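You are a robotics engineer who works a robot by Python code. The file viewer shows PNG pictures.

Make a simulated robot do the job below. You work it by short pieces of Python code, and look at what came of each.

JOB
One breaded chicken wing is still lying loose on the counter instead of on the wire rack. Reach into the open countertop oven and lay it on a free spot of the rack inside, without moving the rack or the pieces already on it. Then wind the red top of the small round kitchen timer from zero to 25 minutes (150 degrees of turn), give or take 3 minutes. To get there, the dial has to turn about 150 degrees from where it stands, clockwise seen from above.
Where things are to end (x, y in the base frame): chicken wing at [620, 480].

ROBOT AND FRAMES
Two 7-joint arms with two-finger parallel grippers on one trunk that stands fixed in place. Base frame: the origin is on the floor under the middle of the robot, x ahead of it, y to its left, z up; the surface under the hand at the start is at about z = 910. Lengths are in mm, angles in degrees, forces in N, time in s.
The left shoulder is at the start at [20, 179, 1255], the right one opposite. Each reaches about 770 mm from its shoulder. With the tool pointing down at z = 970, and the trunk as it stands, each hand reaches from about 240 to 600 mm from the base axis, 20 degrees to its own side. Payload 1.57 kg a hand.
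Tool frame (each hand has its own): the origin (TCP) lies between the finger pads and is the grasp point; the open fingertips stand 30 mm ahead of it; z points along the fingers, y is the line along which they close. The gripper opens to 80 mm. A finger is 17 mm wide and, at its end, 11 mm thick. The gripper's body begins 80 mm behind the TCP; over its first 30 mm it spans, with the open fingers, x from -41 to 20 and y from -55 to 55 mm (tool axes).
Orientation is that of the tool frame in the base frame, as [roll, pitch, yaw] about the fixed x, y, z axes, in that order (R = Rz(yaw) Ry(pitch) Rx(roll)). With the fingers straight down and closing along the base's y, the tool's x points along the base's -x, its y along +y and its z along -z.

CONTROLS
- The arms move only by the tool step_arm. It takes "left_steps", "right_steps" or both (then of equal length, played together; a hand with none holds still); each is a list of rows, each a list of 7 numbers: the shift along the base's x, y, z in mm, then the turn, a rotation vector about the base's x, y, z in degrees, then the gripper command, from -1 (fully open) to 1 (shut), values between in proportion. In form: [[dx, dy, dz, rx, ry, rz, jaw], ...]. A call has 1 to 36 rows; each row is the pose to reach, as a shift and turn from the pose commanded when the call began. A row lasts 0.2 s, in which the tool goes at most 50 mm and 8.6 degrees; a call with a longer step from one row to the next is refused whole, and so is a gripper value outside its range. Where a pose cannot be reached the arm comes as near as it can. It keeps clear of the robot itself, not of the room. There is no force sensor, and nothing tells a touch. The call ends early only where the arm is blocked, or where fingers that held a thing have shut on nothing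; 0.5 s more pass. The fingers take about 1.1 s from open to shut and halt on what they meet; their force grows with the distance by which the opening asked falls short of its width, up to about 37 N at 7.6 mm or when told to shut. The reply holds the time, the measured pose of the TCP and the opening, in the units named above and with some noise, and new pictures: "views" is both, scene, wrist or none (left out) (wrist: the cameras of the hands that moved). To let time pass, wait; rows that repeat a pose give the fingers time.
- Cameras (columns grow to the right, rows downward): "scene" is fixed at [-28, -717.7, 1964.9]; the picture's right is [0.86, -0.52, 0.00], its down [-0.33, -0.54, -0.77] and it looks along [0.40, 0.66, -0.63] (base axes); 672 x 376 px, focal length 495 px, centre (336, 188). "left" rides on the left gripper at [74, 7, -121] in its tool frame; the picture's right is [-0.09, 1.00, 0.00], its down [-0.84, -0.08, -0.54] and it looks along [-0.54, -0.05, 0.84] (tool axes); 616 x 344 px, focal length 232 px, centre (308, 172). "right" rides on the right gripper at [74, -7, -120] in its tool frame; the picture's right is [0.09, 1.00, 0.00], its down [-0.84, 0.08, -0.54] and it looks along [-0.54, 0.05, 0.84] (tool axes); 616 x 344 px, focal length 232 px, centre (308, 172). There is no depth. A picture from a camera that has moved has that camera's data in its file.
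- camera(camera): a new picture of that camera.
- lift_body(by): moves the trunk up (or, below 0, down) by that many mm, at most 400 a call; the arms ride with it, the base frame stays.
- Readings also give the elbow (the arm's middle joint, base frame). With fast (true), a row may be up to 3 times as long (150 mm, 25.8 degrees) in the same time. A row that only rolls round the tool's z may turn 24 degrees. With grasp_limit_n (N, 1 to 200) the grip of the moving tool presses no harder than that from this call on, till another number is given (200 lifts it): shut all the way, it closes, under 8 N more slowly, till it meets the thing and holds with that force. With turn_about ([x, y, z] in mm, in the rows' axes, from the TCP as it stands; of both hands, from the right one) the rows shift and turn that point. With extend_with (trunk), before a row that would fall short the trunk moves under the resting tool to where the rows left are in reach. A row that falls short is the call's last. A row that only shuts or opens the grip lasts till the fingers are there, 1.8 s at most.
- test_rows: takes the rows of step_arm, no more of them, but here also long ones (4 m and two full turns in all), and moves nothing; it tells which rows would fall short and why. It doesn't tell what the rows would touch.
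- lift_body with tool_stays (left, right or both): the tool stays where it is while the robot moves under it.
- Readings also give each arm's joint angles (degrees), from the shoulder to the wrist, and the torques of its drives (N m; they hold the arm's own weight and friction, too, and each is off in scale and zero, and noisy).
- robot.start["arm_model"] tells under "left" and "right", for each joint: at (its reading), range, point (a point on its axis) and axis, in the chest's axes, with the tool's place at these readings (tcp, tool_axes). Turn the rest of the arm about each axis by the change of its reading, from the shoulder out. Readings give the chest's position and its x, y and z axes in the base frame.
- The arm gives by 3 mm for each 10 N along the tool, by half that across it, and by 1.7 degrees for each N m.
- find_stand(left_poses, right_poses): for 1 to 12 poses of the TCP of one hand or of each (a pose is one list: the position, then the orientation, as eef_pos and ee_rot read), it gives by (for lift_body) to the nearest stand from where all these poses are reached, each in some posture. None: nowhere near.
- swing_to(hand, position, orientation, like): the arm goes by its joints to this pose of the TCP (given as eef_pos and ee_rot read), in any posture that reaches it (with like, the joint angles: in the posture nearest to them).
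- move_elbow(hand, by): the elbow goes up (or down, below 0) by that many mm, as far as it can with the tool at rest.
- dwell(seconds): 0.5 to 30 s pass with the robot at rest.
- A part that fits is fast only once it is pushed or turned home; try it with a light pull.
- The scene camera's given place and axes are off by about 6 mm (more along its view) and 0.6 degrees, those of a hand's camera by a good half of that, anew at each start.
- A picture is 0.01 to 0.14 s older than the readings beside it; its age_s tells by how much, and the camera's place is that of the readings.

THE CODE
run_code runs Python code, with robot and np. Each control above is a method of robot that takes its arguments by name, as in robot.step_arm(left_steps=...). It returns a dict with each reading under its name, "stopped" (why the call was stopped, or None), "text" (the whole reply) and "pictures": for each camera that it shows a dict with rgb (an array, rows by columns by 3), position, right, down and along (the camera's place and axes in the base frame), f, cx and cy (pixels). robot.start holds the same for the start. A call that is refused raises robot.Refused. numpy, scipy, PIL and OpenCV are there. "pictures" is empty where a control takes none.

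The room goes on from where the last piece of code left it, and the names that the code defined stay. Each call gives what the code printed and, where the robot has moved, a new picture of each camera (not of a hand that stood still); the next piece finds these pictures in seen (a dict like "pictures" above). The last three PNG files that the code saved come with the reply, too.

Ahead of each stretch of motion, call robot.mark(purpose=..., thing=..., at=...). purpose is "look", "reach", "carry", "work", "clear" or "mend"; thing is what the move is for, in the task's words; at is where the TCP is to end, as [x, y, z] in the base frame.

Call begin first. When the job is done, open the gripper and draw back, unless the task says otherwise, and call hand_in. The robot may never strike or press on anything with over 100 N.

Request:
begin()

```text
The code runs in /workdir/runs/start0.
clock: 0.0
left_eef_pos: [390.0, 281.1, 1393.3]
left_ee_rot: [180.0, 0.0, 179.9]
left_width: 80.0
left_joint angles: [-28.5, 146.7, 48.3, 57.9, 131.5, -115.2, 15.2]
left_joint torques: [10.26, 4.05, 3.81, -2.26, -0.03, 0.07, 0.05]
left_elbow: [157.1, 322.3, 1472.6]
right_eef_pos: [445.6, -110.9, 1358.4]
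right_ee_rot: [180.0, 0.0, -180.0]
right_width: 80.0
right_joint angles: [131.2, 15.9, -102.1, 49.4, -58.8, 115.2, -143.7]
right_joint torques: [11.94, -0.27, 3.44, -2.21, 0.03, -0.02, 0.04]
right_elbow: [240.2, -230.9, 1439.8]
trunk travel left (down, up): [-309.0, 261.0]
chest position: [0.5, -1.5, 1256.4]
chest axes: [[1.0, 0.0, 0.0], [0.0, 1.0, 0.0], [0.0, 0.0, 1.0]]
at 0 s; pictures: scene, right, left
```

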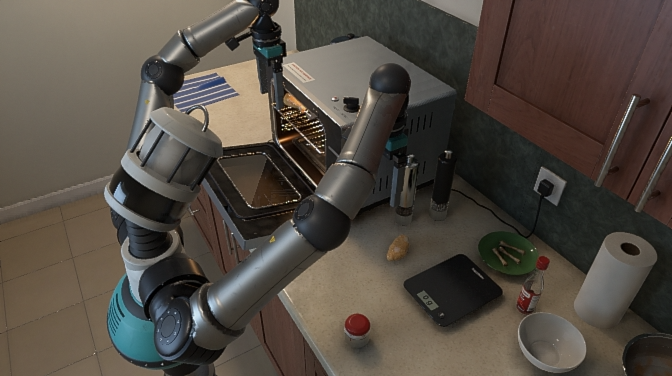

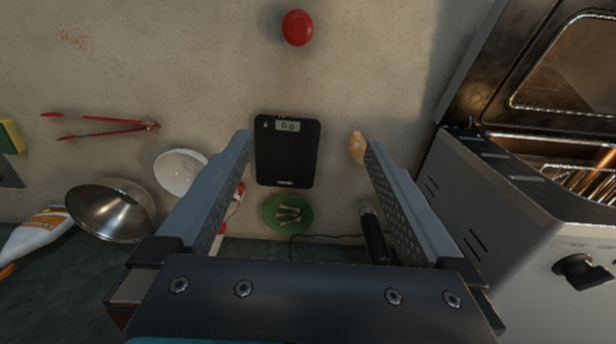

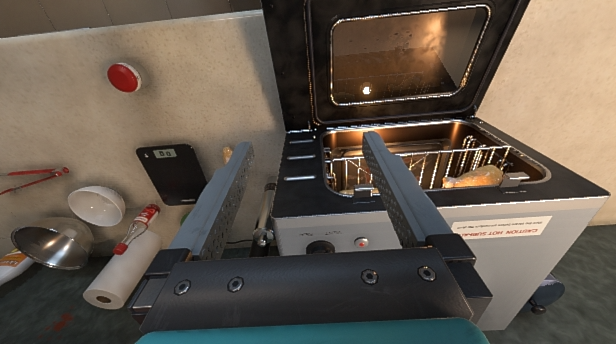

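```python
import json
from PIL import Image
S=robot.start
print(S.keys())
for k,p in S['pictures'].items():
    print(k,{a:(np.round(b,4).tolist() if a!='rgb' else b.shape) for a,b in p.items()})
print(S['arm_model'])
def up(img,box,s,name):
    im=Image.fromarray(np.asarray(img).astype(np.uint8)).crop(box)
    im=im.resize((int(im.width*s),int(im.height*s)),Image.BICUBIC); im.save(name)
P=S['pictures']
up(P['scene']['rgb'],(0,0,672,376),2.5,'a.png')
up(P['left']['rgb'],(0,0,616,344),2.5,'b.png')
up(P['right']['rgb'],(0,0,616,344),2.5,'c.png')
```

```text
dict_keys(['stopped', 'text', 'clock', 'left_eef_pos', 'left_ee_rot', 'left_width', 'left_joint angles', 'left_joint torques', 'left_elbow', 'right_eef_pos', 'right_ee_rot', 'right_width', 'right_joint angles', 'right_joint torques', 'right_elbow', 'trunk travel left (down, up)', 'chest position', 'chest axes', 'pictures', 'arm_model'])
scene {'position': [-28.0, -717.7, 1964.9], 'right': [0.8557, -0.5175, 0.0], 'down': [-0.3283, -0.5428, -0.773], 'along': [0.4001, 0.6615, -0.6344], 'f': 494.6, 'cx': 336.0, 'cy': 188.0, 'age_s': 0.034, 'rgb': (376, 672, 3)}
right {'position': [372.4, -119.1, 1478.0], 'right': [-0.0921, 0.9957, -0.0005], 'down': [0.8362, 0.0776, 0.5429], 'along': [0.5406, 0.0496, -0.8398], 'f': 232.1, 'cx': 308.0, 'cy': 172.0, 'age_s': 0.033, 'rgb': (344, 616, 3)}
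left {'position': [317.0, 286.8, 1513.3], 'right': [0.0921, 0.9958, 0.0007], 'down': [0.8353, -0.0776, 0.5443], 'along': [0.5421, -0.0496, -0.8389], 'f': 232.1, 'cx': 308.0, 'cy': 172.0, 'age_s': 0.043, 'rgb': (344, 616, 3)}
{'left': {'at': [-28.47, 146.68, 48.32, 57.92, 131.48, -115.17, 15.2], 'range': [[-66.0, 170.0], [-23.0, 147.0], [-147.0, 147.0], [2.0, 144.0], [-164.0, 164.0], [-115.0, 115.0], [-172.0, 172.0]], 'point': [[20.0, 113.2, 0.0], [20.0, 179.2, 0.0], [54.8, 227.2, 64.2], [158.1, 321.5, 215.1], [231.0, 323.7, 268.8], [390.5, 280.4, 346.9], [390.6, 280.4, 291.9]], 'axis': [[0.0, -1.0, 0.0], [0.8791, 0.0, -0.4767], [-0.3984, -0.5493, -0.7345], [0.4824, 0.5556, -0.6772], [-0.8725, 0.237, -0.4272], [-0.262, -0.9651, -0.0003], [-0.0021, 0.0002, 1.0]], 'slides': [False, False, False, False, False, False, False], 'tcp': [390.9, 280.3, 136.9], 'tool_axes': [[-1.0, -0.0002, -0.0021], [-0.0002, 1.0, -0.0002], [0.0021, -0.0002, -1.0]]}, 'right': {'at': [131.15, 15.86, -102.13, 49.39, -58.77, 115.16, -143.67], 'range': [[-66.0, 170.0], [-23.0, 147.0], [-147.0, 147.0], [2.0, 144.0], [-164.0, 164.0], [-115.0, 115.0], [-172.0, 172.0]], 'point': [[20.0, -113.2, 0.0], [20.0, -179.2, 0.0], [83.3, -203.1, 55.3], [240.5, -232.2, 184.8], [312.6, -209.3, 234.7], [445.8, -111.3, 312.4], [445.8, -111.2, 257.4]], 'axis': [[0.0, -1.0, 0.0], [0.658, 0.0, -0.753], [0.7243, -0.2733, 0.633], [-0.6001, 0.2021, 0.774], [0.7291, 0.5362, 0.4254], [-0.5925, 0.8056, 0.0002], [0.0, 0.0002, -1.0]], 'slides': [False, False, False, False, False, False, False], 'tcp': [445.8, -111.2, 102.4], 'tool_axes': [[-1.0, -0.0002, 0.0], [-0.0002, 1.0, 0.0002], [0.0, 0.0002, -1.0]]}}
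at 0 s; pictures: a.png, b.png, c.png
```

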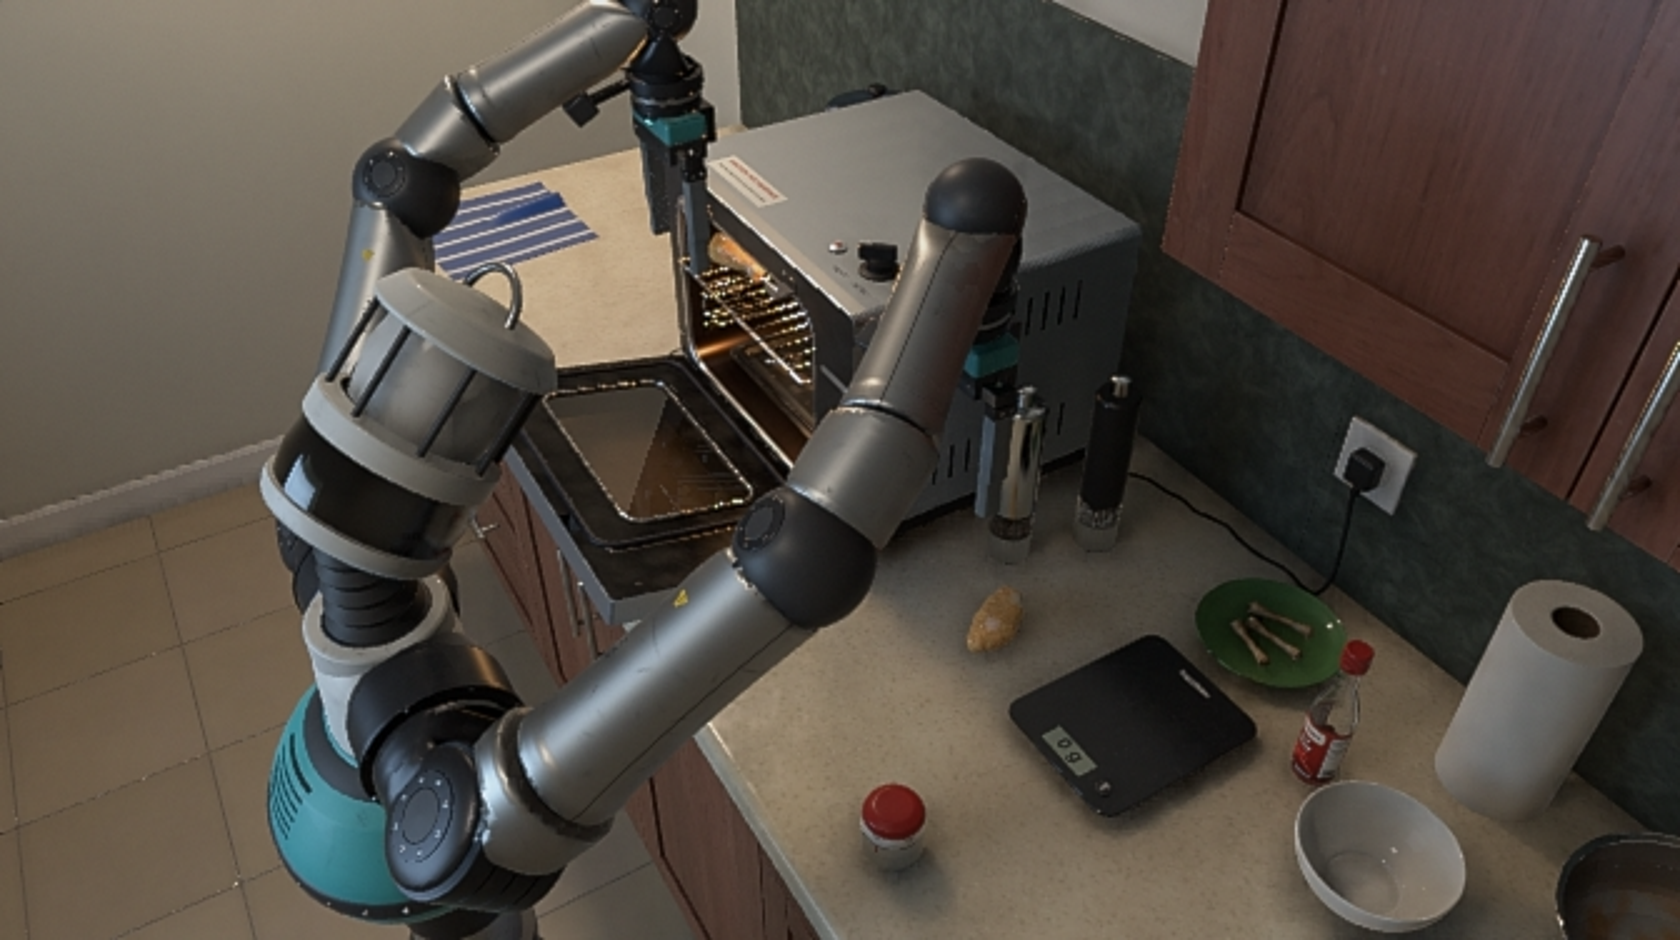

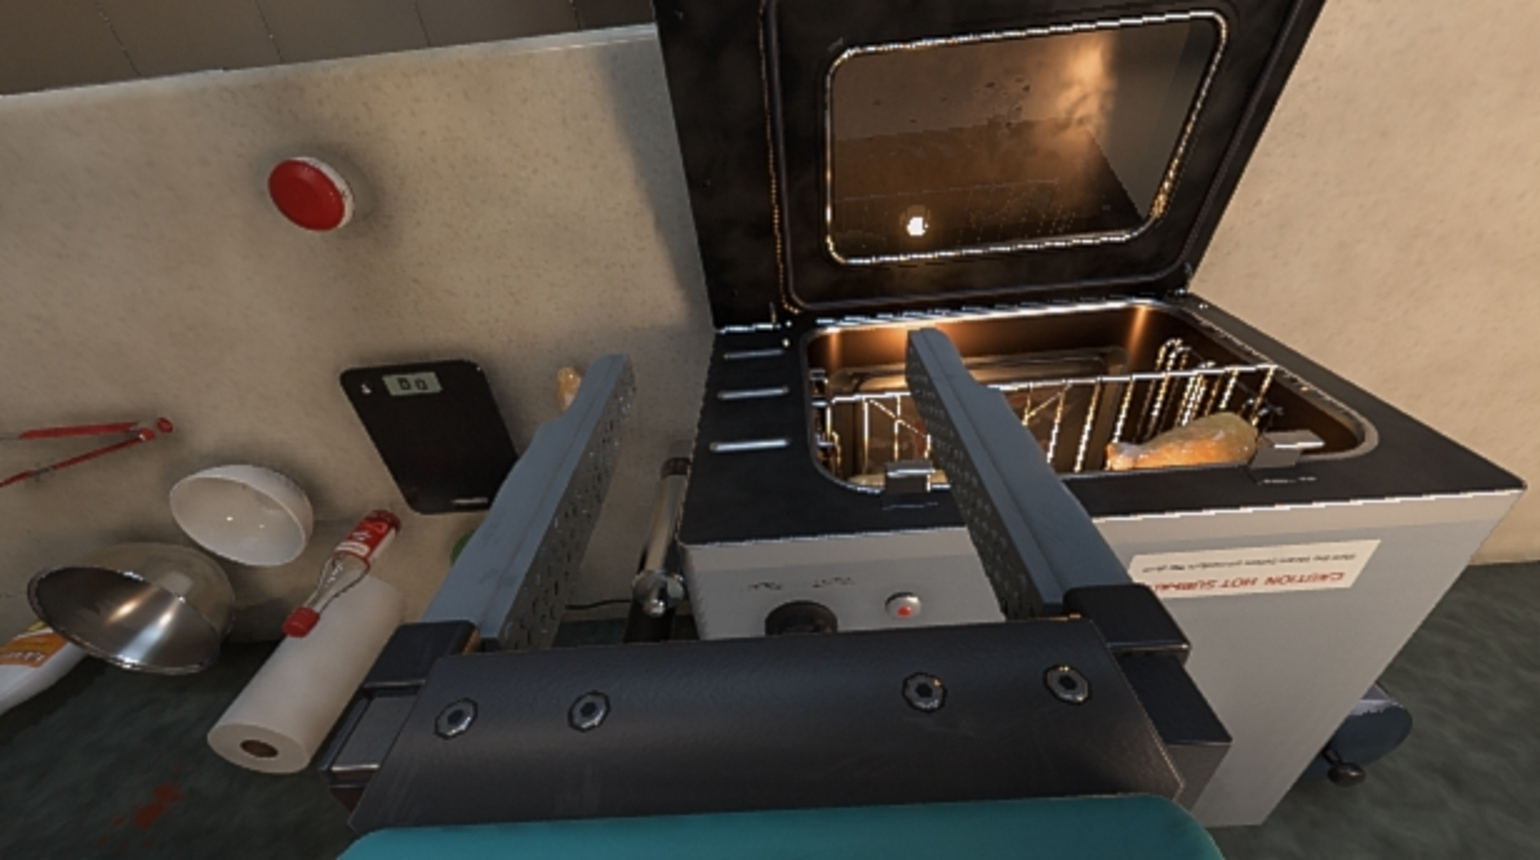

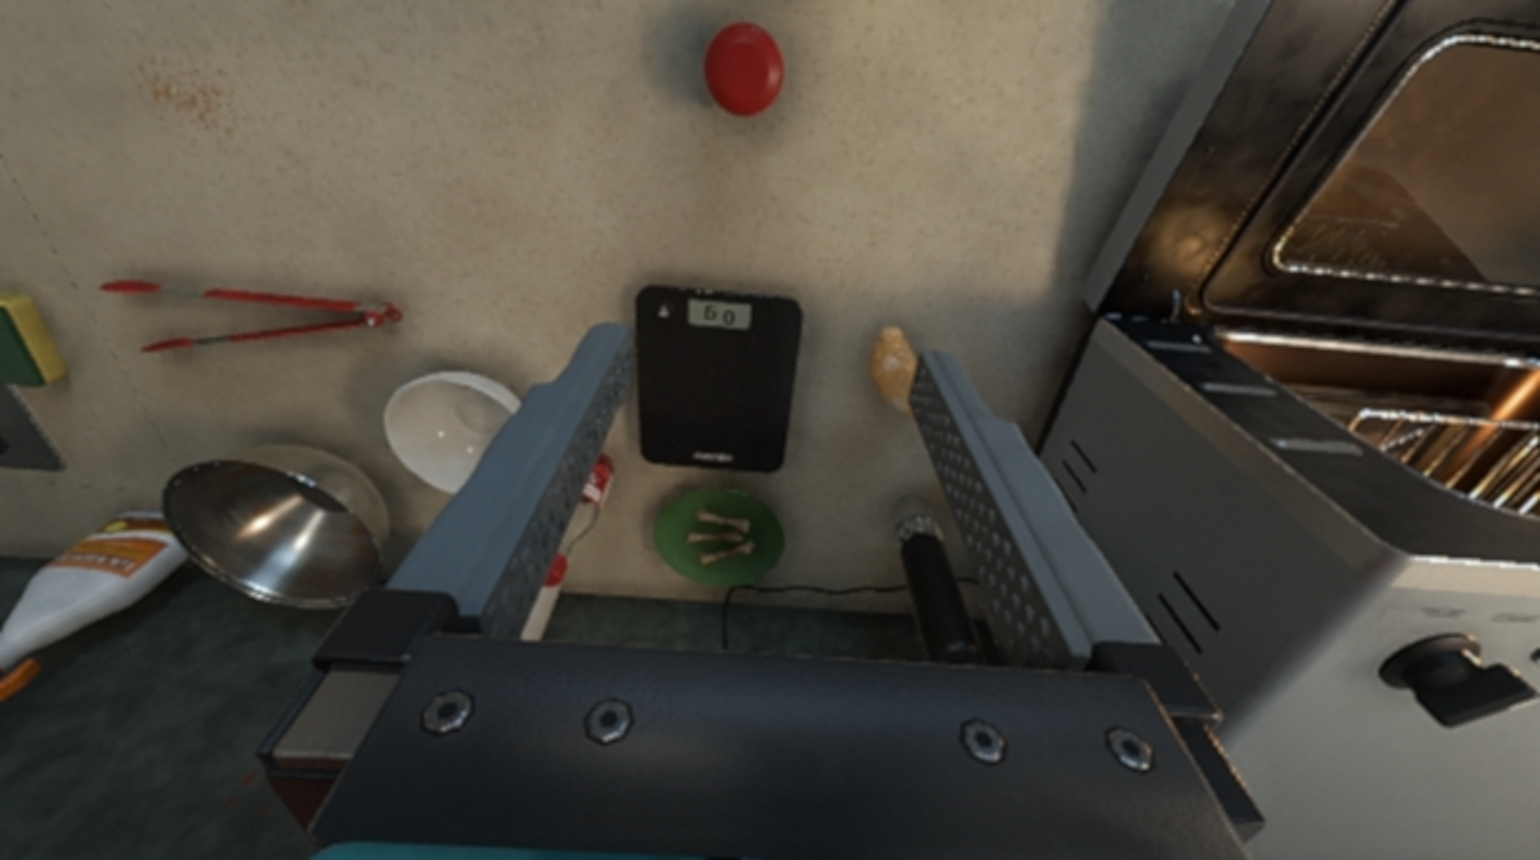

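```python
from scipy.spatial.transform import Rotation as Rot
from PIL import ImageDraw
def ray(p,u,v):
    d=np.array(p['along'])+np.array(p['right'])*(u-p['cx'])/p['f']+np.array(p['down'])*(v-p['cy'])/p['f']
    return np.array(p['position'],float),d/np.linalg.norm(d)
def onz(p,u,v,z):
    o,d=ray(p,u,v); return o+d*(z-o[2])/d[2]
def onplane(p,u,v,p0,n):
    o,d=ray(p,u,v); return o+d*np.dot(np.array(p0)-o,n)/np.dot(d,n)
def tri(*obs):
    A=np.zeros((3,3));b=np.zeros(3);R=[]
    for p,u,v in obs:
        o,d=ray(p,u,v);M=np.eye(3)-np.outer(d,d);A+=M;b+=M@o;R.append((o,M))
    X=np.linalg.solve(A,b)
    return X.round(1),[round(float(np.linalg.norm(M@(X-o))),1) for o,M in R]
def proj(p,X):
    d=np.array(X,float)-np.array(p['position']);z=d@np.array(p['along'])
    return np.stack([p['cx']+p['f']*(d@np.array(p['right']))/z,p['cy']+p['f']*(d@np.array(p['down']))/z],-1)
def zoom(p,box,s,name,pts=(),gain=1.0,grid=10,lines=()):
    a=np.asarray(p['rgb']).astype(float)
    if gain!=1: a=255*(a/255)**(1/gain)
    im=Image.fromarray(a.clip(0,255).astype(np.uint8)).crop(box)
    im=im.resize((int(im.width*s),int(im.height*s)),Image.BICUBIC)
    d=ImageDraw.Draw(im)
    x0,y0,x1,y1=box
    for x in range((x0//grid+1)*grid,x1,grid):
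        d.line([((x-x0)*s,0),((x-x0)*s,8)],fill=(0,255,255)); d.text(((x-x0)*s-8,9),str(x),fill=(0,255,255))
    for y in range((y0//grid+1)*grid,y1,grid):
        d.line([(0,(y-y0)*s),(8,(y-y0)*s)],fill=(0,255,255)); d.text((10,(y-y0)*s-5),str(y),fill=(0,255,255))
    for x in range((x0//grid+1)*grid,x1,grid):
        for y in range((y0//grid+1)*grid,y1,grid):
            d.point([((x-x0)*s,(y-y0)*s)],fill=(0,255,255))
    for u,v in pts:
        X=(u-x0)*s;Y=(v-y0)*s
        d.ellipse([X-3,Y-3,X+3,Y+3],outline=(0,255,0))
    for L in lines:
        d.line([((u-x0)*s,(v-y0)*s) for u,v in L],fill=(0,255,0))
    im.save(name)
zoom(P['scene'],(190,20,400,260),5,'a.png',gain=1.4)
zoom(P['left'],(260,90,616,240),5,'b.png',gain=1.4)
zoom(P['right'],(400,80,616,280),6,'c.png',gain=1.4)
```

```text
at 0 s; pictures: a.png, b.png, c.png
```

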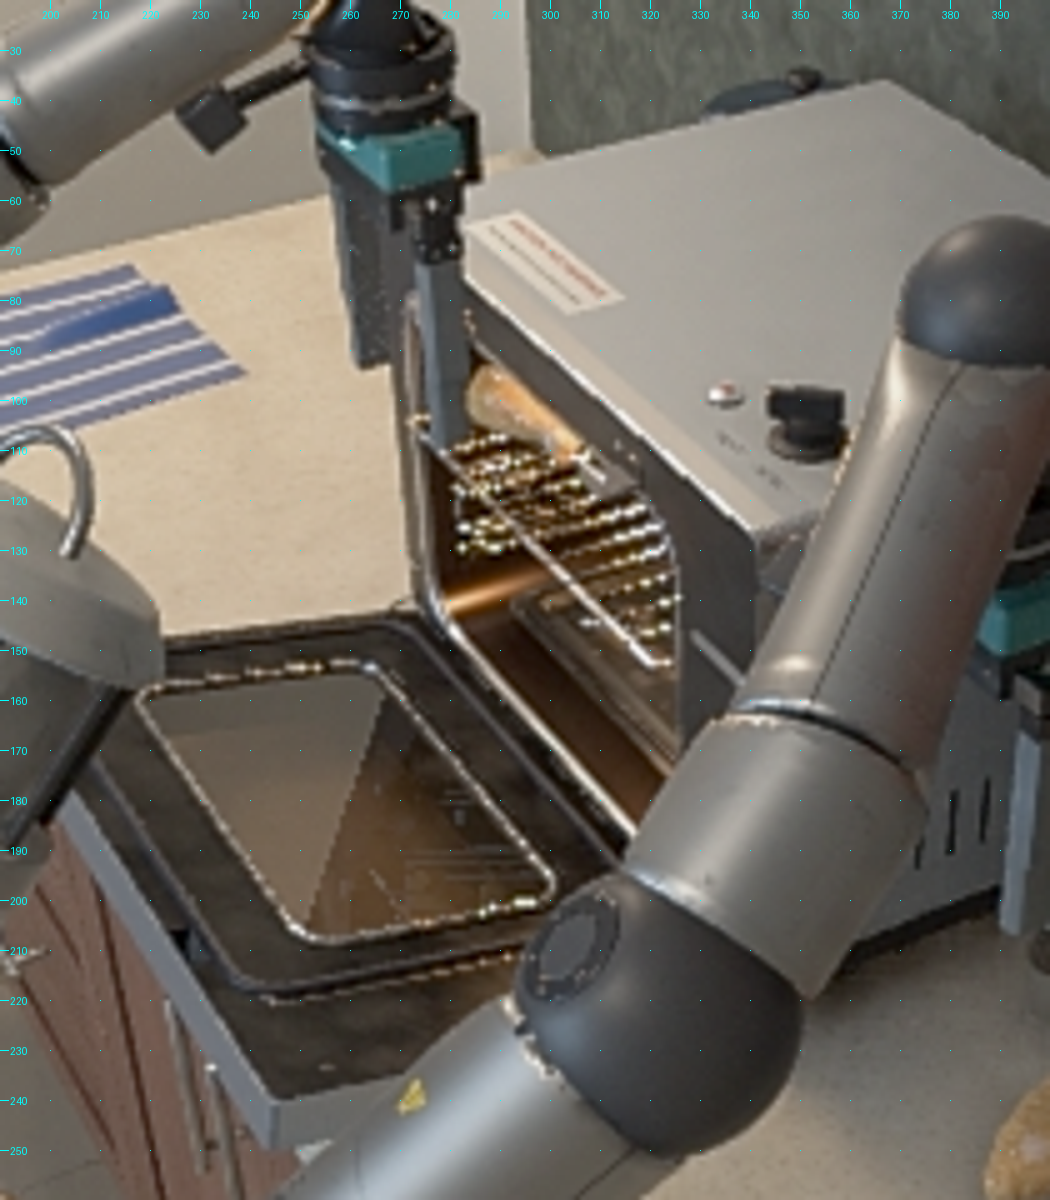

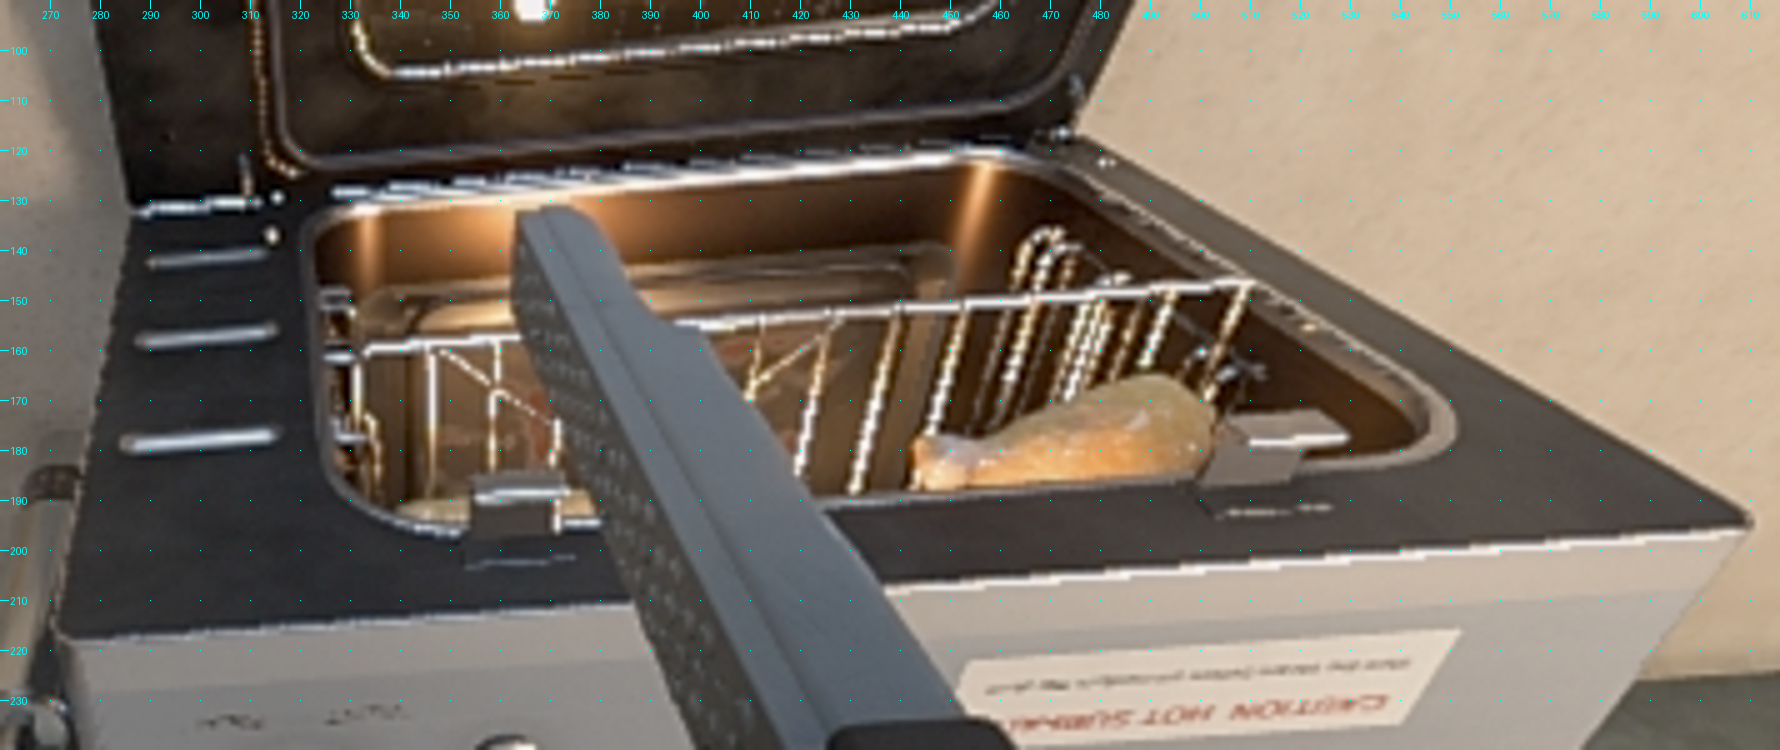

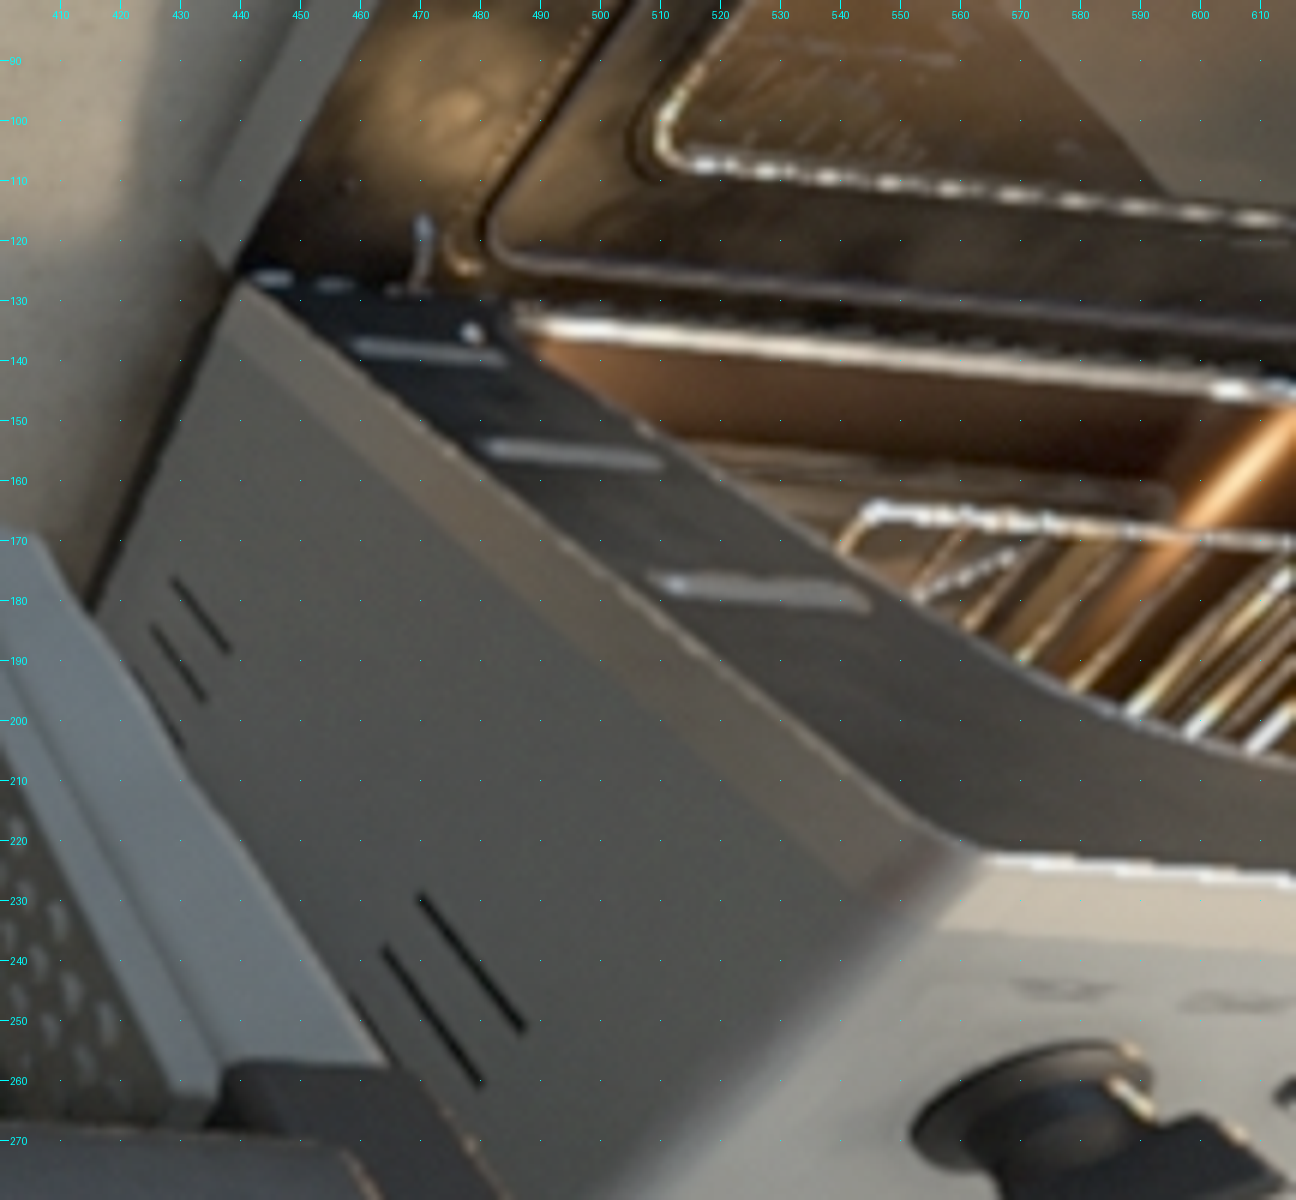

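```python
s,l,r=P['scene'],P['left'],P['right']
print('oven top front right',tri((s,341,126.5),(l,272,217.5),(r,560,221.5)))
print(' L+R',tri((l,272,217.5),(r,560,221.5)))
print('rack front right',tri((s,320.5,153),(l,333,160),(r,545,165)), tri((l,333,160),(r,545,165)))
print('rack front left',tri((s,274,104.5),(l,510,146.5)))
print('bottom front right',tri((l,286,132),(r,440,127)))
print('slot1 ',tri((l,284.5,179),(r,508,176)),tri((l,315,177),(r,545,181)))
print('slot2 ',tri((l,287,158.5),(r,480,154.5)),tri((l,315,156),(r,511,157)))
print('screw',tri((l,314.3,137),(r,478.5,135.3)))
print('label',tri((s,315,79.3),(l,449.5,241)),tri((s,294,62),(l,541,235)),tri((s,304,83),(l,453.5,222)))
print('timer top',tri((s,357.5,323.5),(l,122,78),(r,297.3,27.5)), tri((l,122,78),(r,297.3,27.5)))
print('scale disp',tri((s,427.2,300),(l,165,153.3),(r,287.5,126)),tri((l,165,153.3),(r,287.5,126)))
print('wing tip',tri((s,389.5,258.5),(l,227,148),(r,356.5,131.5)))
zoom(s,(370,220,430,275),16,'a.png',gain=1.2)
zoom(r,(325,115,395,180),14,'b.png',gain=1.2)
zoom(s,(330,300,385,360),16,'c.png',gain=1.4)
```

```text
oven top front right (array([ 550.5,  213.5, 1269.3]), [2.6, 2.2, 1.5])
 L+R (array([ 550.8,  213. , 1267.4]), [1.1, 1.1])
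rack front right (array([ 543.4,  314.2, 1129.1]), [0.4, 0.8, 0.6]) (array([ 543.5,  314.2, 1128.7]), [0.6, 0.6])
rack front left (array([ 549.4,  644.5, 1124.9]), [2.6, 2.6])
bottom front right (array([549.4, 209.4, 960.4]), [1.5, 1.5])
slot1  (array([ 551.6,  222.4, 1166.3]), [0.7, 0.7]) (array([ 549.6,  278.1, 1173.1]), [0.9, 0.9])
slot2  (array([ 550.8,  221.7, 1093.8]), [0.0, 0.0]) (array([ 549.2,  280.1, 1096.2]), [0.3, 0.3])
screw (array([550.5, 280.6, 997.1]), [1.1, 1.1])
label (array([ 621.1,  478.6, 1271.6]), [1.1, 1.1]) (array([ 619.5,  612.6, 1273.2]), [2.0, 2.0]) (array([ 581.4,  475.5, 1270.9]), [1.6, 1.6])
timer top (array([ 383.6, -137.7,  962.8]), [0.6, 1.0, 1.1]) (array([ 383.9, -138.6,  961.1]), [0.9, 0.9])
scale disp (array([ 594.1, -149.6,  926.7]), [1.8, 0.6, 1.4]) (array([ 595.5, -150.5,  925.5]), [0.2, 0.2])
wing tip (array([599.5,  27.2, 915.5]), [1.0, 0.3, 1.3])
at 0 s; pictures: a.png, b.png, c.png
```

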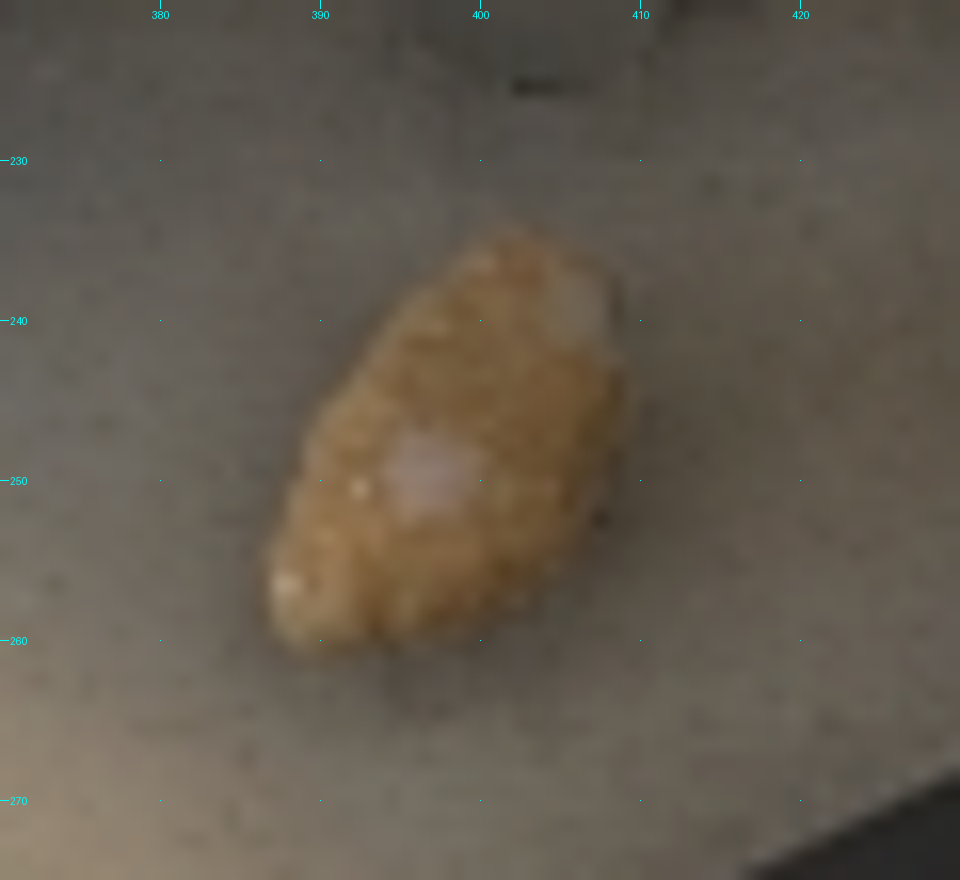

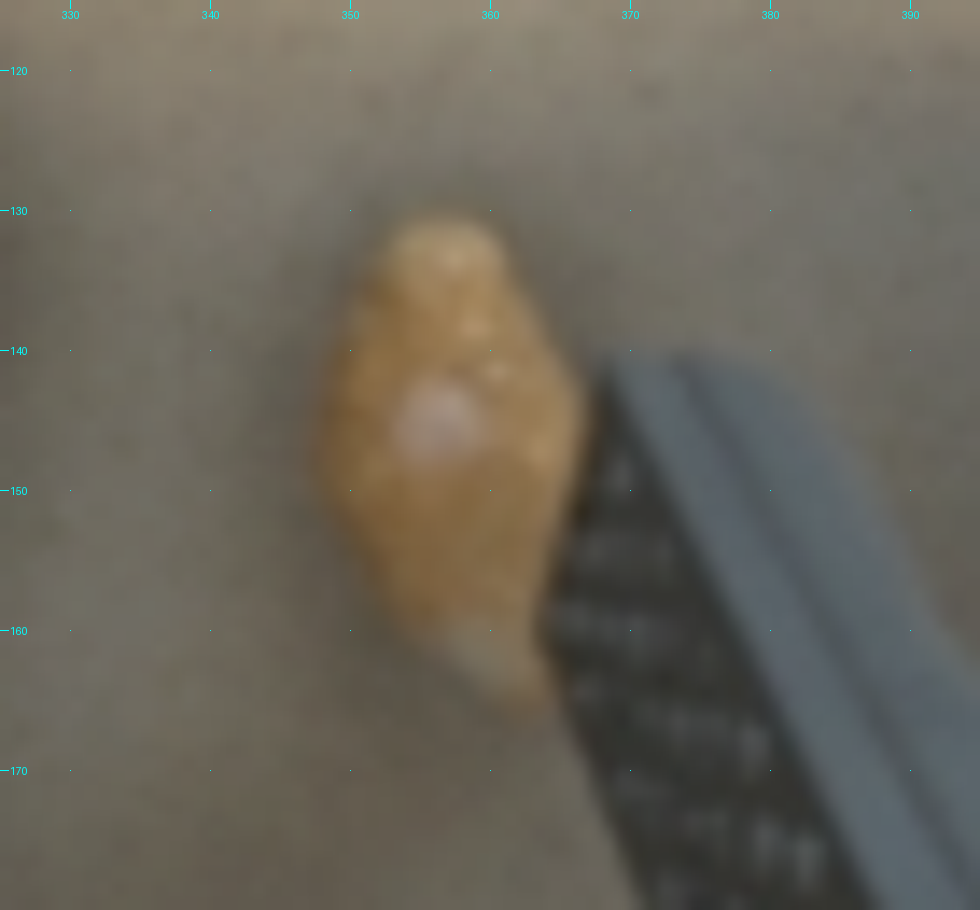

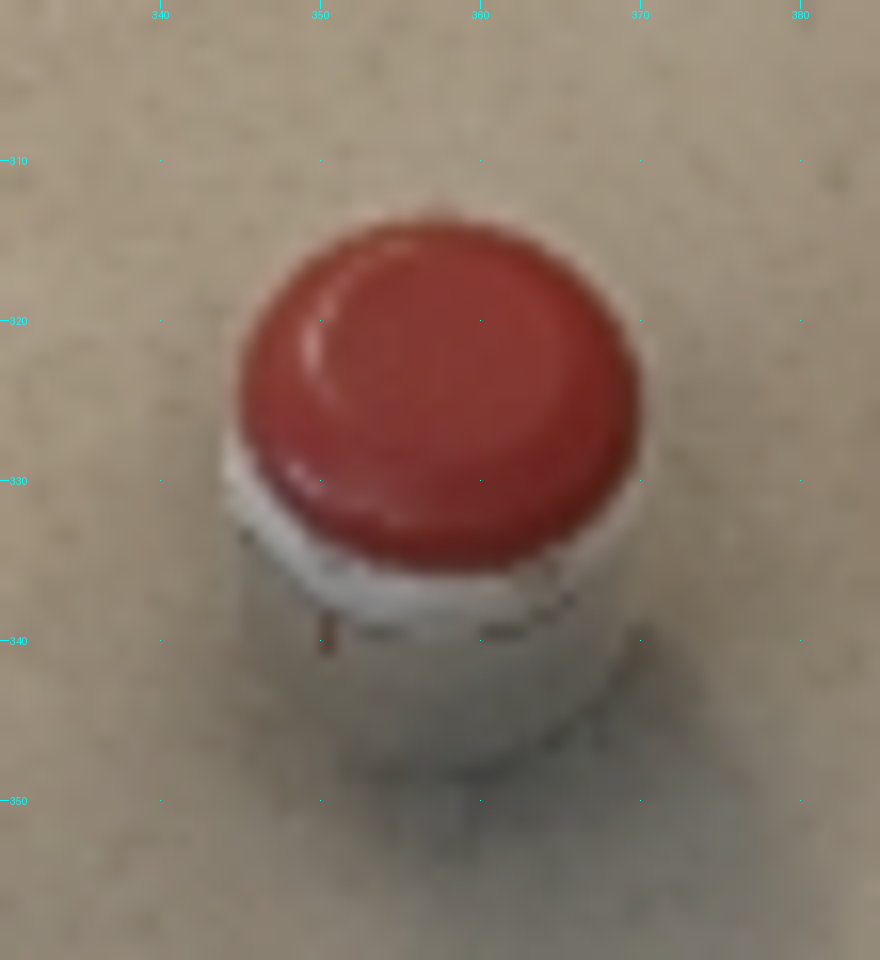

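```python
np.set_printoptions(suppress=True,precision=1,linewidth=160)
for n,uv in dict(top_r=(350,196),top_m=(440,189),top_l=(530,181),left_top=(544,173),left_mid=(510,148),left_bot=(470,126),bot_l=(450,123),bot_r=(340,132),right_b=(324,140),right_t=(327,180),otl=(610,195)).items():
    print(n,onplane(l,*uv,[550,0,0],[1,0,0]))
print('latch L',[onplane(l,*uv,[550,0,0],[1,0,0]) for uv in[(500,187),(518,186)]], 'latch R',[onplane(l,*uv,[550,0,0],[1,0,0]) for uv in[(354,198),(372,197)]])
print('latch tips',[onz(l,*uv,1225) for uv in[(505,173),(523,172),(355,185),(372,184)]])
print('drum',[onz(l,*uv,1150) for uv in[(443,180),(503,175),(490,165),(460,178),(340,191),(380,189)]])
print('wires',[onz(l,*uv,1128) for uv in[(346,160),(359,159),(412,154),(426,153),(440,152),(453,151),(495,148),(510,147)]])
print('wing spot',tri((s,396.8,249.5),(r,356.2,145)))
print('wing far',tri((s,402.5,235.5),(r,363,165)),tri((s,406,239),(r,359,162)), 'near',tri((s,388.5,257.5),(r,357,132.5)))
print('outline r',np.array([onz(r,*uv,922) for uv in[(357,130.5),(361,132),(367,143),(364,160),(363,166),(355,160),(349,152),(347,146),(349,139),(353,132)]]))
print('outline s',np.array([onz(s,*uv,922) for uv in[(387,256),(389,247),(395,239),(402,234),(408,238),(409,245),(406,254),(400,258.5),(390,261)]]))
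print('door corner',onz(s,245,240,965),onz(s,244,249,935),onz(s,203,177,965))
print('mills',onz(s,404,220,910),onz(s,438,215,910), tri((s,411,158),(l,260,240)),tri((s,448,153),(r,384,258)))
print('counter edge',onz(l,100,28,910),onz(s,300,325,910))
print('scale',[onz(r,*uv,925) for uv in [(256,115),(321,119),(312,189),(256,185)]])
```

```text
top_r [ 550.   331.1 1230.7]
top_m [ 550.   468.4 1229.5]
top_l [ 550.   603.2 1226. ]
left_top [ 550.   637.6 1208.7]
left_mid [ 550.   645.5 1124.3]
left_bot [ 550.   636.1 1013.1]
bot_l [550.  604.8 987. ]
bot_r [550.  344.1 984.4]
right_b [ 550.   302.8 1021.9]
right_t [ 550.   298.6 1183. ]
otl [ 550.   674.3 1268. ]
latch L [array([ 550. ,  553.4, 1234.9]), array([ 550. ,  578.7, 1235.6])] latch R [array([ 550. ,  336.4, 1236.2]), array([ 550. ,  363.6, 1236.8])]
latch tips [array([ 532.2,  561.1, 1225. ]), array([ 532.8,  587. , 1225. ]), array([ 533.7,  339.5, 1225. ]), array([ 534.2,  365.4, 1225. ])]
drum [array([ 593.8,  520.3, 1150. ]), array([ 592.5,  630.3, 1150. ]), array([ 567.4,  598.6, 1150. ]), array([ 592. ,  551.5, 1150. ]), array([ 602.1,  324. , 1150. ]), array([ 604.4,  402.1, 1150. ])]
wires [array([ 545.4,  339. , 1128. ]), array([ 545.5,  363.7, 1128. ]), array([ 543.9,  462.9, 1128. ]), array([ 544.1,  488.8, 1128. ]), array([ 544.4,  514.6, 1128. ]), array([ 544.5,  538.3, 1128. ]), array([ 545.2,  614.4, 1128. ]), array([ 545.7,  641.4, 1128. ])]
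wing spot (array([626.8,  29.5, 935.7]), [0.4, 0.4])
wing far (array([670.7,  55.9, 950.2]), [5.3, 5.3]) (array([672.7,  46.1, 940.3]), [1.2, 1.2]) near (array([599.2,  29.1, 918.3]), [0.6, 0.6])
outline r [[592.9  26.8 922. ]
 [596.   37.9 922. ]
 [625.2  60.4 922. ]
 [676.8  64.  922. ]
 [696.1  65.5 922. ]
 [679.1  39.3 922. ]
 [656.   18.1 922. ]
 [638.7   9.4 922. ]
 [618.2  10.9 922. ]
 [597.9  17.5 922. ]]
outline s [[596.   33.5 922. ]
 [621.7  59.2 922. ]
 [656.   76.5 922. ]
 [686.3  82.6 922. ]
 [691.3  59.9 922. ]
 [676.3  35.6 922. ]
 [647.   11.7 922. ]
 [621.9   6.7 922. ]
 [592.1  13.6 922. ]]
door corner [262.8 259.8 965. ] [254.9 257.3 935. ] [259.2 599.  965. ]
mills [737.3 138.1 910. ] [843.  101.1 910. ] (array([ 733.2,  136.7, 1148. ]), [2.3, 2.3]) (array([ 857.3,  120.6, 1116.3]), [13.2, 13.2])
counter edge [ 286.9 -171.3  910. ] [278.9 -35.4 910. ]
scale [array([ 574.7, -228.5,  925. ]), array([570.1, -68.8, 925. ]), array([787.3, -69. , 925. ]), array([ 787.9, -234.7,  925. ])]
at 0 s; pictures: none, as the robot has not moved
```

```python
from scipy.optimize import least_squares
AM=S['arm_model']
def fk(hand,q,chest=(0.5,-1.5,1256.4),full=False):
    m=AM[hand];R=np.eye(3);t=np.zeros(3);pts=[]
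    for i in range(7):
        p=np.array(m['point'][i]);a=np.array(m['axis'][i]);a=a/np.linalg.norm(a)
        pts.append(R@p+t+chest)
        Ri=Rot.from_rotvec(a*np.radians(q[i]-m['at'][i])).as_matrix()
        t=R@(p-Ri@p)+t;R=R@Ri
    X=R@np.array(m['tcp'])+t+chest;RR=R@np.array(m['tool_axes']).T
    return (X,RR,np.array(pts)) if full else (X,RR)
def ik(hand,X,R,q0,chest=(0.5,-1.5,1256.4),w=0.02):
    rg=np.array(AM[hand]['range']);q0=np.clip(q0,rg[:,0]+.01,rg[:,1]-.01)
    def f(q):
        x,r=fk(hand,q,chest)
        return np.r_[x-X,3*np.degrees(Rot.from_matrix(r@R.T).as_rotvec()),w*(q-q0)]
    o=least_squares(f,q0,bounds=(rg[:,0],rg[:,1]))
    return o.x,np.linalg.norm(o.fun[:6])
def flat(yaw,tilt):
    y,t=np.radians([yaw,tilt])
    z=np.array([np.cos(y)*np.cos(t),np.sin(y)*np.cos(t),-np.sin(t)])
    x=np.array([np.cos(y)*np.sin(t),np.sin(y)*np.sin(t),np.cos(t)])
    return np.stack([x,np.cross(z,x),z],1)
def rpy(R): return Rot.from_matrix(R).as_euler('xyz',degrees=True)
def RofE(e): return Rot.from_euler('xyz',e,degrees=True).as_matrix()
rng=np.random.default_rng(0)
rg=np.array(AM['left']['range'])
for nm,X,R in [('pre',[540,15,1010],flat(14,30)),('grasp',[615,31,932],flat(14,23)),('front',[450,470,1170],flat(0,23)),('place',[598,470,1150],flat(0,23))]:
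    print(nm,rpy(R))
    out=[]
    for k in range(14):
        q,e=ik('left',np.array(X),R,rng.uniform(rg[:,0],rg[:,1]) if k else np.array(S['left_joint angles']),w=0.002)
        if e<1: out.append((q,fk('left',q,full=True)[2][3]))
    for q,el in sorted(out,key=lambda a:-a[1][2]): print('  ',q,el)
```

```text
pre [180. -60.  14.]
   [ 107.4   -5.1 -142.7   93.7 -135.2   67.9  138.9] [ 302.6  134.9 1321.1]
   [  76.3   14.7 -100.9   93.7 -164.    88.5  104.3] [ 299.8  224.7 1182.9]
   [  76.3   14.7 -100.9   93.7 -164.    88.5  104.3] [ 299.8  224.7 1182.9]
   [  18.   -23.   -18.8   93.7  -46.8  -65.4 -149.1] [ 127.8   55.5 1013.2]
grasp [180. -67.  14.]
   [ 49.6   5.4 -71.4  60.9 159.9  64.6  88.9] [ 248.9  178.2 1073.6]
   [  38.    -1.6  -46.5   60.9  -36.9  -57.5 -105.7] [ 214.6  148.8 1039.4]
   [  27.6  -23.    -4.7   60.9  -64.8  -37.5 -127.5] [ 169.2   61.7 1032.7]
   [ 27.6 -23.   -4.7  60.9 115.2  37.5  52.5] [ 169.2   61.7 1032.7]
   [ 27.6 -23.   -4.7  60.9 115.2  37.5  52.5] [ 169.2   61.7 1032.7]
front [180. -67.   0.]
   [162.7  39.1 140.8 107.9 -73.2 -37.4  26.8] [ 105.3  375.1 1454.9]
   [ 17.9 114.1 -40.3 107.9 142.5   3.  145.6] [   9.6  451.  1360.1]
   [  85.9  102.3  -87.5  107.9 -103.7   22.    15.3] [ -13.5  468.3 1260. ]
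   [ -36.8   72.    49.1  107.9 -106.9   37.8    6.6] [  -6.2  461.3 1189.6]
   [ -35.4   71.7   48.3  107.9 -107.1   38.3    6.3] [  -5.6  460.8 1187.2]
   [  3.2  50.1  36.4 107.9  61.9 -66.  172. ] [  53.1  411.8 1084. ]
   [  45.    14.    55.9  107.9   26.8 -104.7  134.4] [ 227.5  270.7 1071.7]
   [ 15.5  38.8  39.4 107.9  54.4 -79.  163.6] [  99.2  374.1 1054.3]
   [  28.6   26.6   45.5  107.9 -136.4   92.3  -28. ] [ 158.1  326.3 1045.3]
place [180. -67.   0.]
   [ 108.3    8.3  121.2   73.3  135.8   63.1 -107.2] [ 295.3  243.9 1332. ]
   [108.1   8.2 120.9  73.3 -43.9 -63.3  73. ] [ 295.7  243.3 1331.1]
   [ -51.9  119.3   22.8   73.3   44.1    4.1 -107.1] [ 156.4  426.2 1329.7]
   [ -53.5  117.8   26.6   73.3 -164.    -3.2   98.6] [ 153.5  429.5 1323.4]
   [-55.1 116.4  30.2  73.3 164.   -3.2 128.6] [ 151.1  432.2 1317.8]
   [ 118.8   67.1 -138.    73.3  114.8   -6.5  172. ] [ 145.2  438.6 1300.9]
   [ 102.6   71.2 -112.8   73.3  -85.6   13.8    2.8] [ 138.4  445.  1271.5]
   [ 84.1  72.2 -86.9  73.3 -93.7  20.1   3. ] [ 135.8  446.4 1246. ]
   [ 42.8  58.  -17.1  73.3  65.3 -43.  172. ] [ 150.   420.2 1156.3]
   [  57.8   13.2   48.4   73.3 -164.    77.4  -51.4] [ 266.3  264.6 1123.6]
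   [ 47.5  25.2  29.5  73.3  33.  -70.5 144.3] [ 227.1  314.2 1100.6]
at 0 s; pictures: none, as the robot has not moved
```

```python
from scipy.spatial.transform import Slerp
st=S
def cur(hand,st_=None):
    d=st_ or st
    return np.array(d[hand+'_eef_pos'],float),RofE(d[hand+'_ee_rot'])
def row(X0,R0,X,R,j):
    return [*map(float,np.array(X)-X0),*map(float,np.degrees(Rot.from_matrix(R@R0.T).as_rotvec())),float(j)]
X0,R0=cur('left')
rows=[]
for t in np.linspace(0,1,21)[1:]:
    R=flat(14*t,90-60*t)@Rot.from_euler('z',-180*(1-t),degrees=True).as_matrix()
    rows.append(row(X0,R0,X0+(np.array([540,15,1010])-X0)*t,R,-1))
print(robot.test_rows(left_steps=rows)['text'])
print(robot.find_stand(left_poses=[[615,31,932,180,-67,14],[450,470,1170,180,-67,0],[598,470,1150,180,-67,0]])['text'])
q0=np.array(S['left_joint angles'])
def swingpath(hand,qa,qb,n=11,show=True):
    A=fk(hand,qa)[0];B=fk(hand,qb)[0];mx=0
    for t in np.linspace(0,1,n):
        X,R,pt=fk(hand,qa+(qb-qa)*t,full=True)
        u=np.clip((X-A)@(B-A)/((B-A)@(B-A)),0,1);dv=np.linalg.norm(X-A-u*(B-A));mx=max(mx,dv)
        if show: print(round(t,2),X,'wrist',pt[5],'elbow',pt[3],'dev',round(dv))
    return mx
qT,e=ik('left',np.array([540,15,1010]),flat(14,30),np.array([60,8,-85,85,-5,-80,-85.]));print(qT,e)
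swingpath('left',q0,qT)
```

```text
left hand would fall short: row 15, 16, 17, 18, 19, 20 (row 15: joint 1, 2 at its end (1 is at the shoulder); short by 26.0 mm and 10.0 degrees; another posture of the arm reaches the last pose; with extend_with the robot looks for a place from which the rows are in reach)
by: -100.0
[ 61.6  15.1 -82.6  93.7   2.7 -91.  -90.8] 0.003006212781237924
0.0 [ 391.4  278.8 1393.1] wrist [ 391.2  278.9 1603.1] elbow [ 158.7  319.9 1471.5] dev 0
0.1 [ 357.4  419.4 1366.5] wrist [ 351.   400.2 1575.5] elbow [ 113.2  377.5 1448.9] dev 147
0.2 [ 305.3  528.1 1301.8] wrist [ 312.4  499.4 1509.7] elbow [  74.8  423.5 1405.5] dev 279
0.3 [ 259.8  591.7 1207.1] wrist [ 289.6  562.1 1412.9] elbow [  50.8  454.5 1346.1] dev 387
0.4 [ 239.7  608.5 1100.2] wrist [ 291.9  578.4 1301.4] elbow [  46.1  468.3 1278.6] dev 466
0.5 [ 254.3  583.7 1000.6] wrist [ 319.4  544.5 1196.3] elbow [  61.9  463.9 1212.1] dev 506
0.6 [303.1 524.1 924.6] wrist [ 362.4  464.2 1116.9] elbow [  95.8  441.8 1155.6] dev 494
0.7 [377.  433.9 884.3] wrist [ 403.6  349.1 1074.5] elbow [ 142.2  403.8 1116.1] dev 432
0.8 [458.3 315.3 887.1] wrist [ 424.4  215.8 1068.9] elbow [ 193.1  352.7 1097.8] dev 322
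0.9 [521.7 172.2 932.8] wrist [ 411.8   83.8 1088.4] elbow [ 240.2  292.3 1100.9] dev 174
1.0 [ 540.   15. 1010.] wrist [ 363.5  -29.1 1115. ] elbow [ 276.   226.5 1122.5] dev 0
at 0 s; pictures: scene
```

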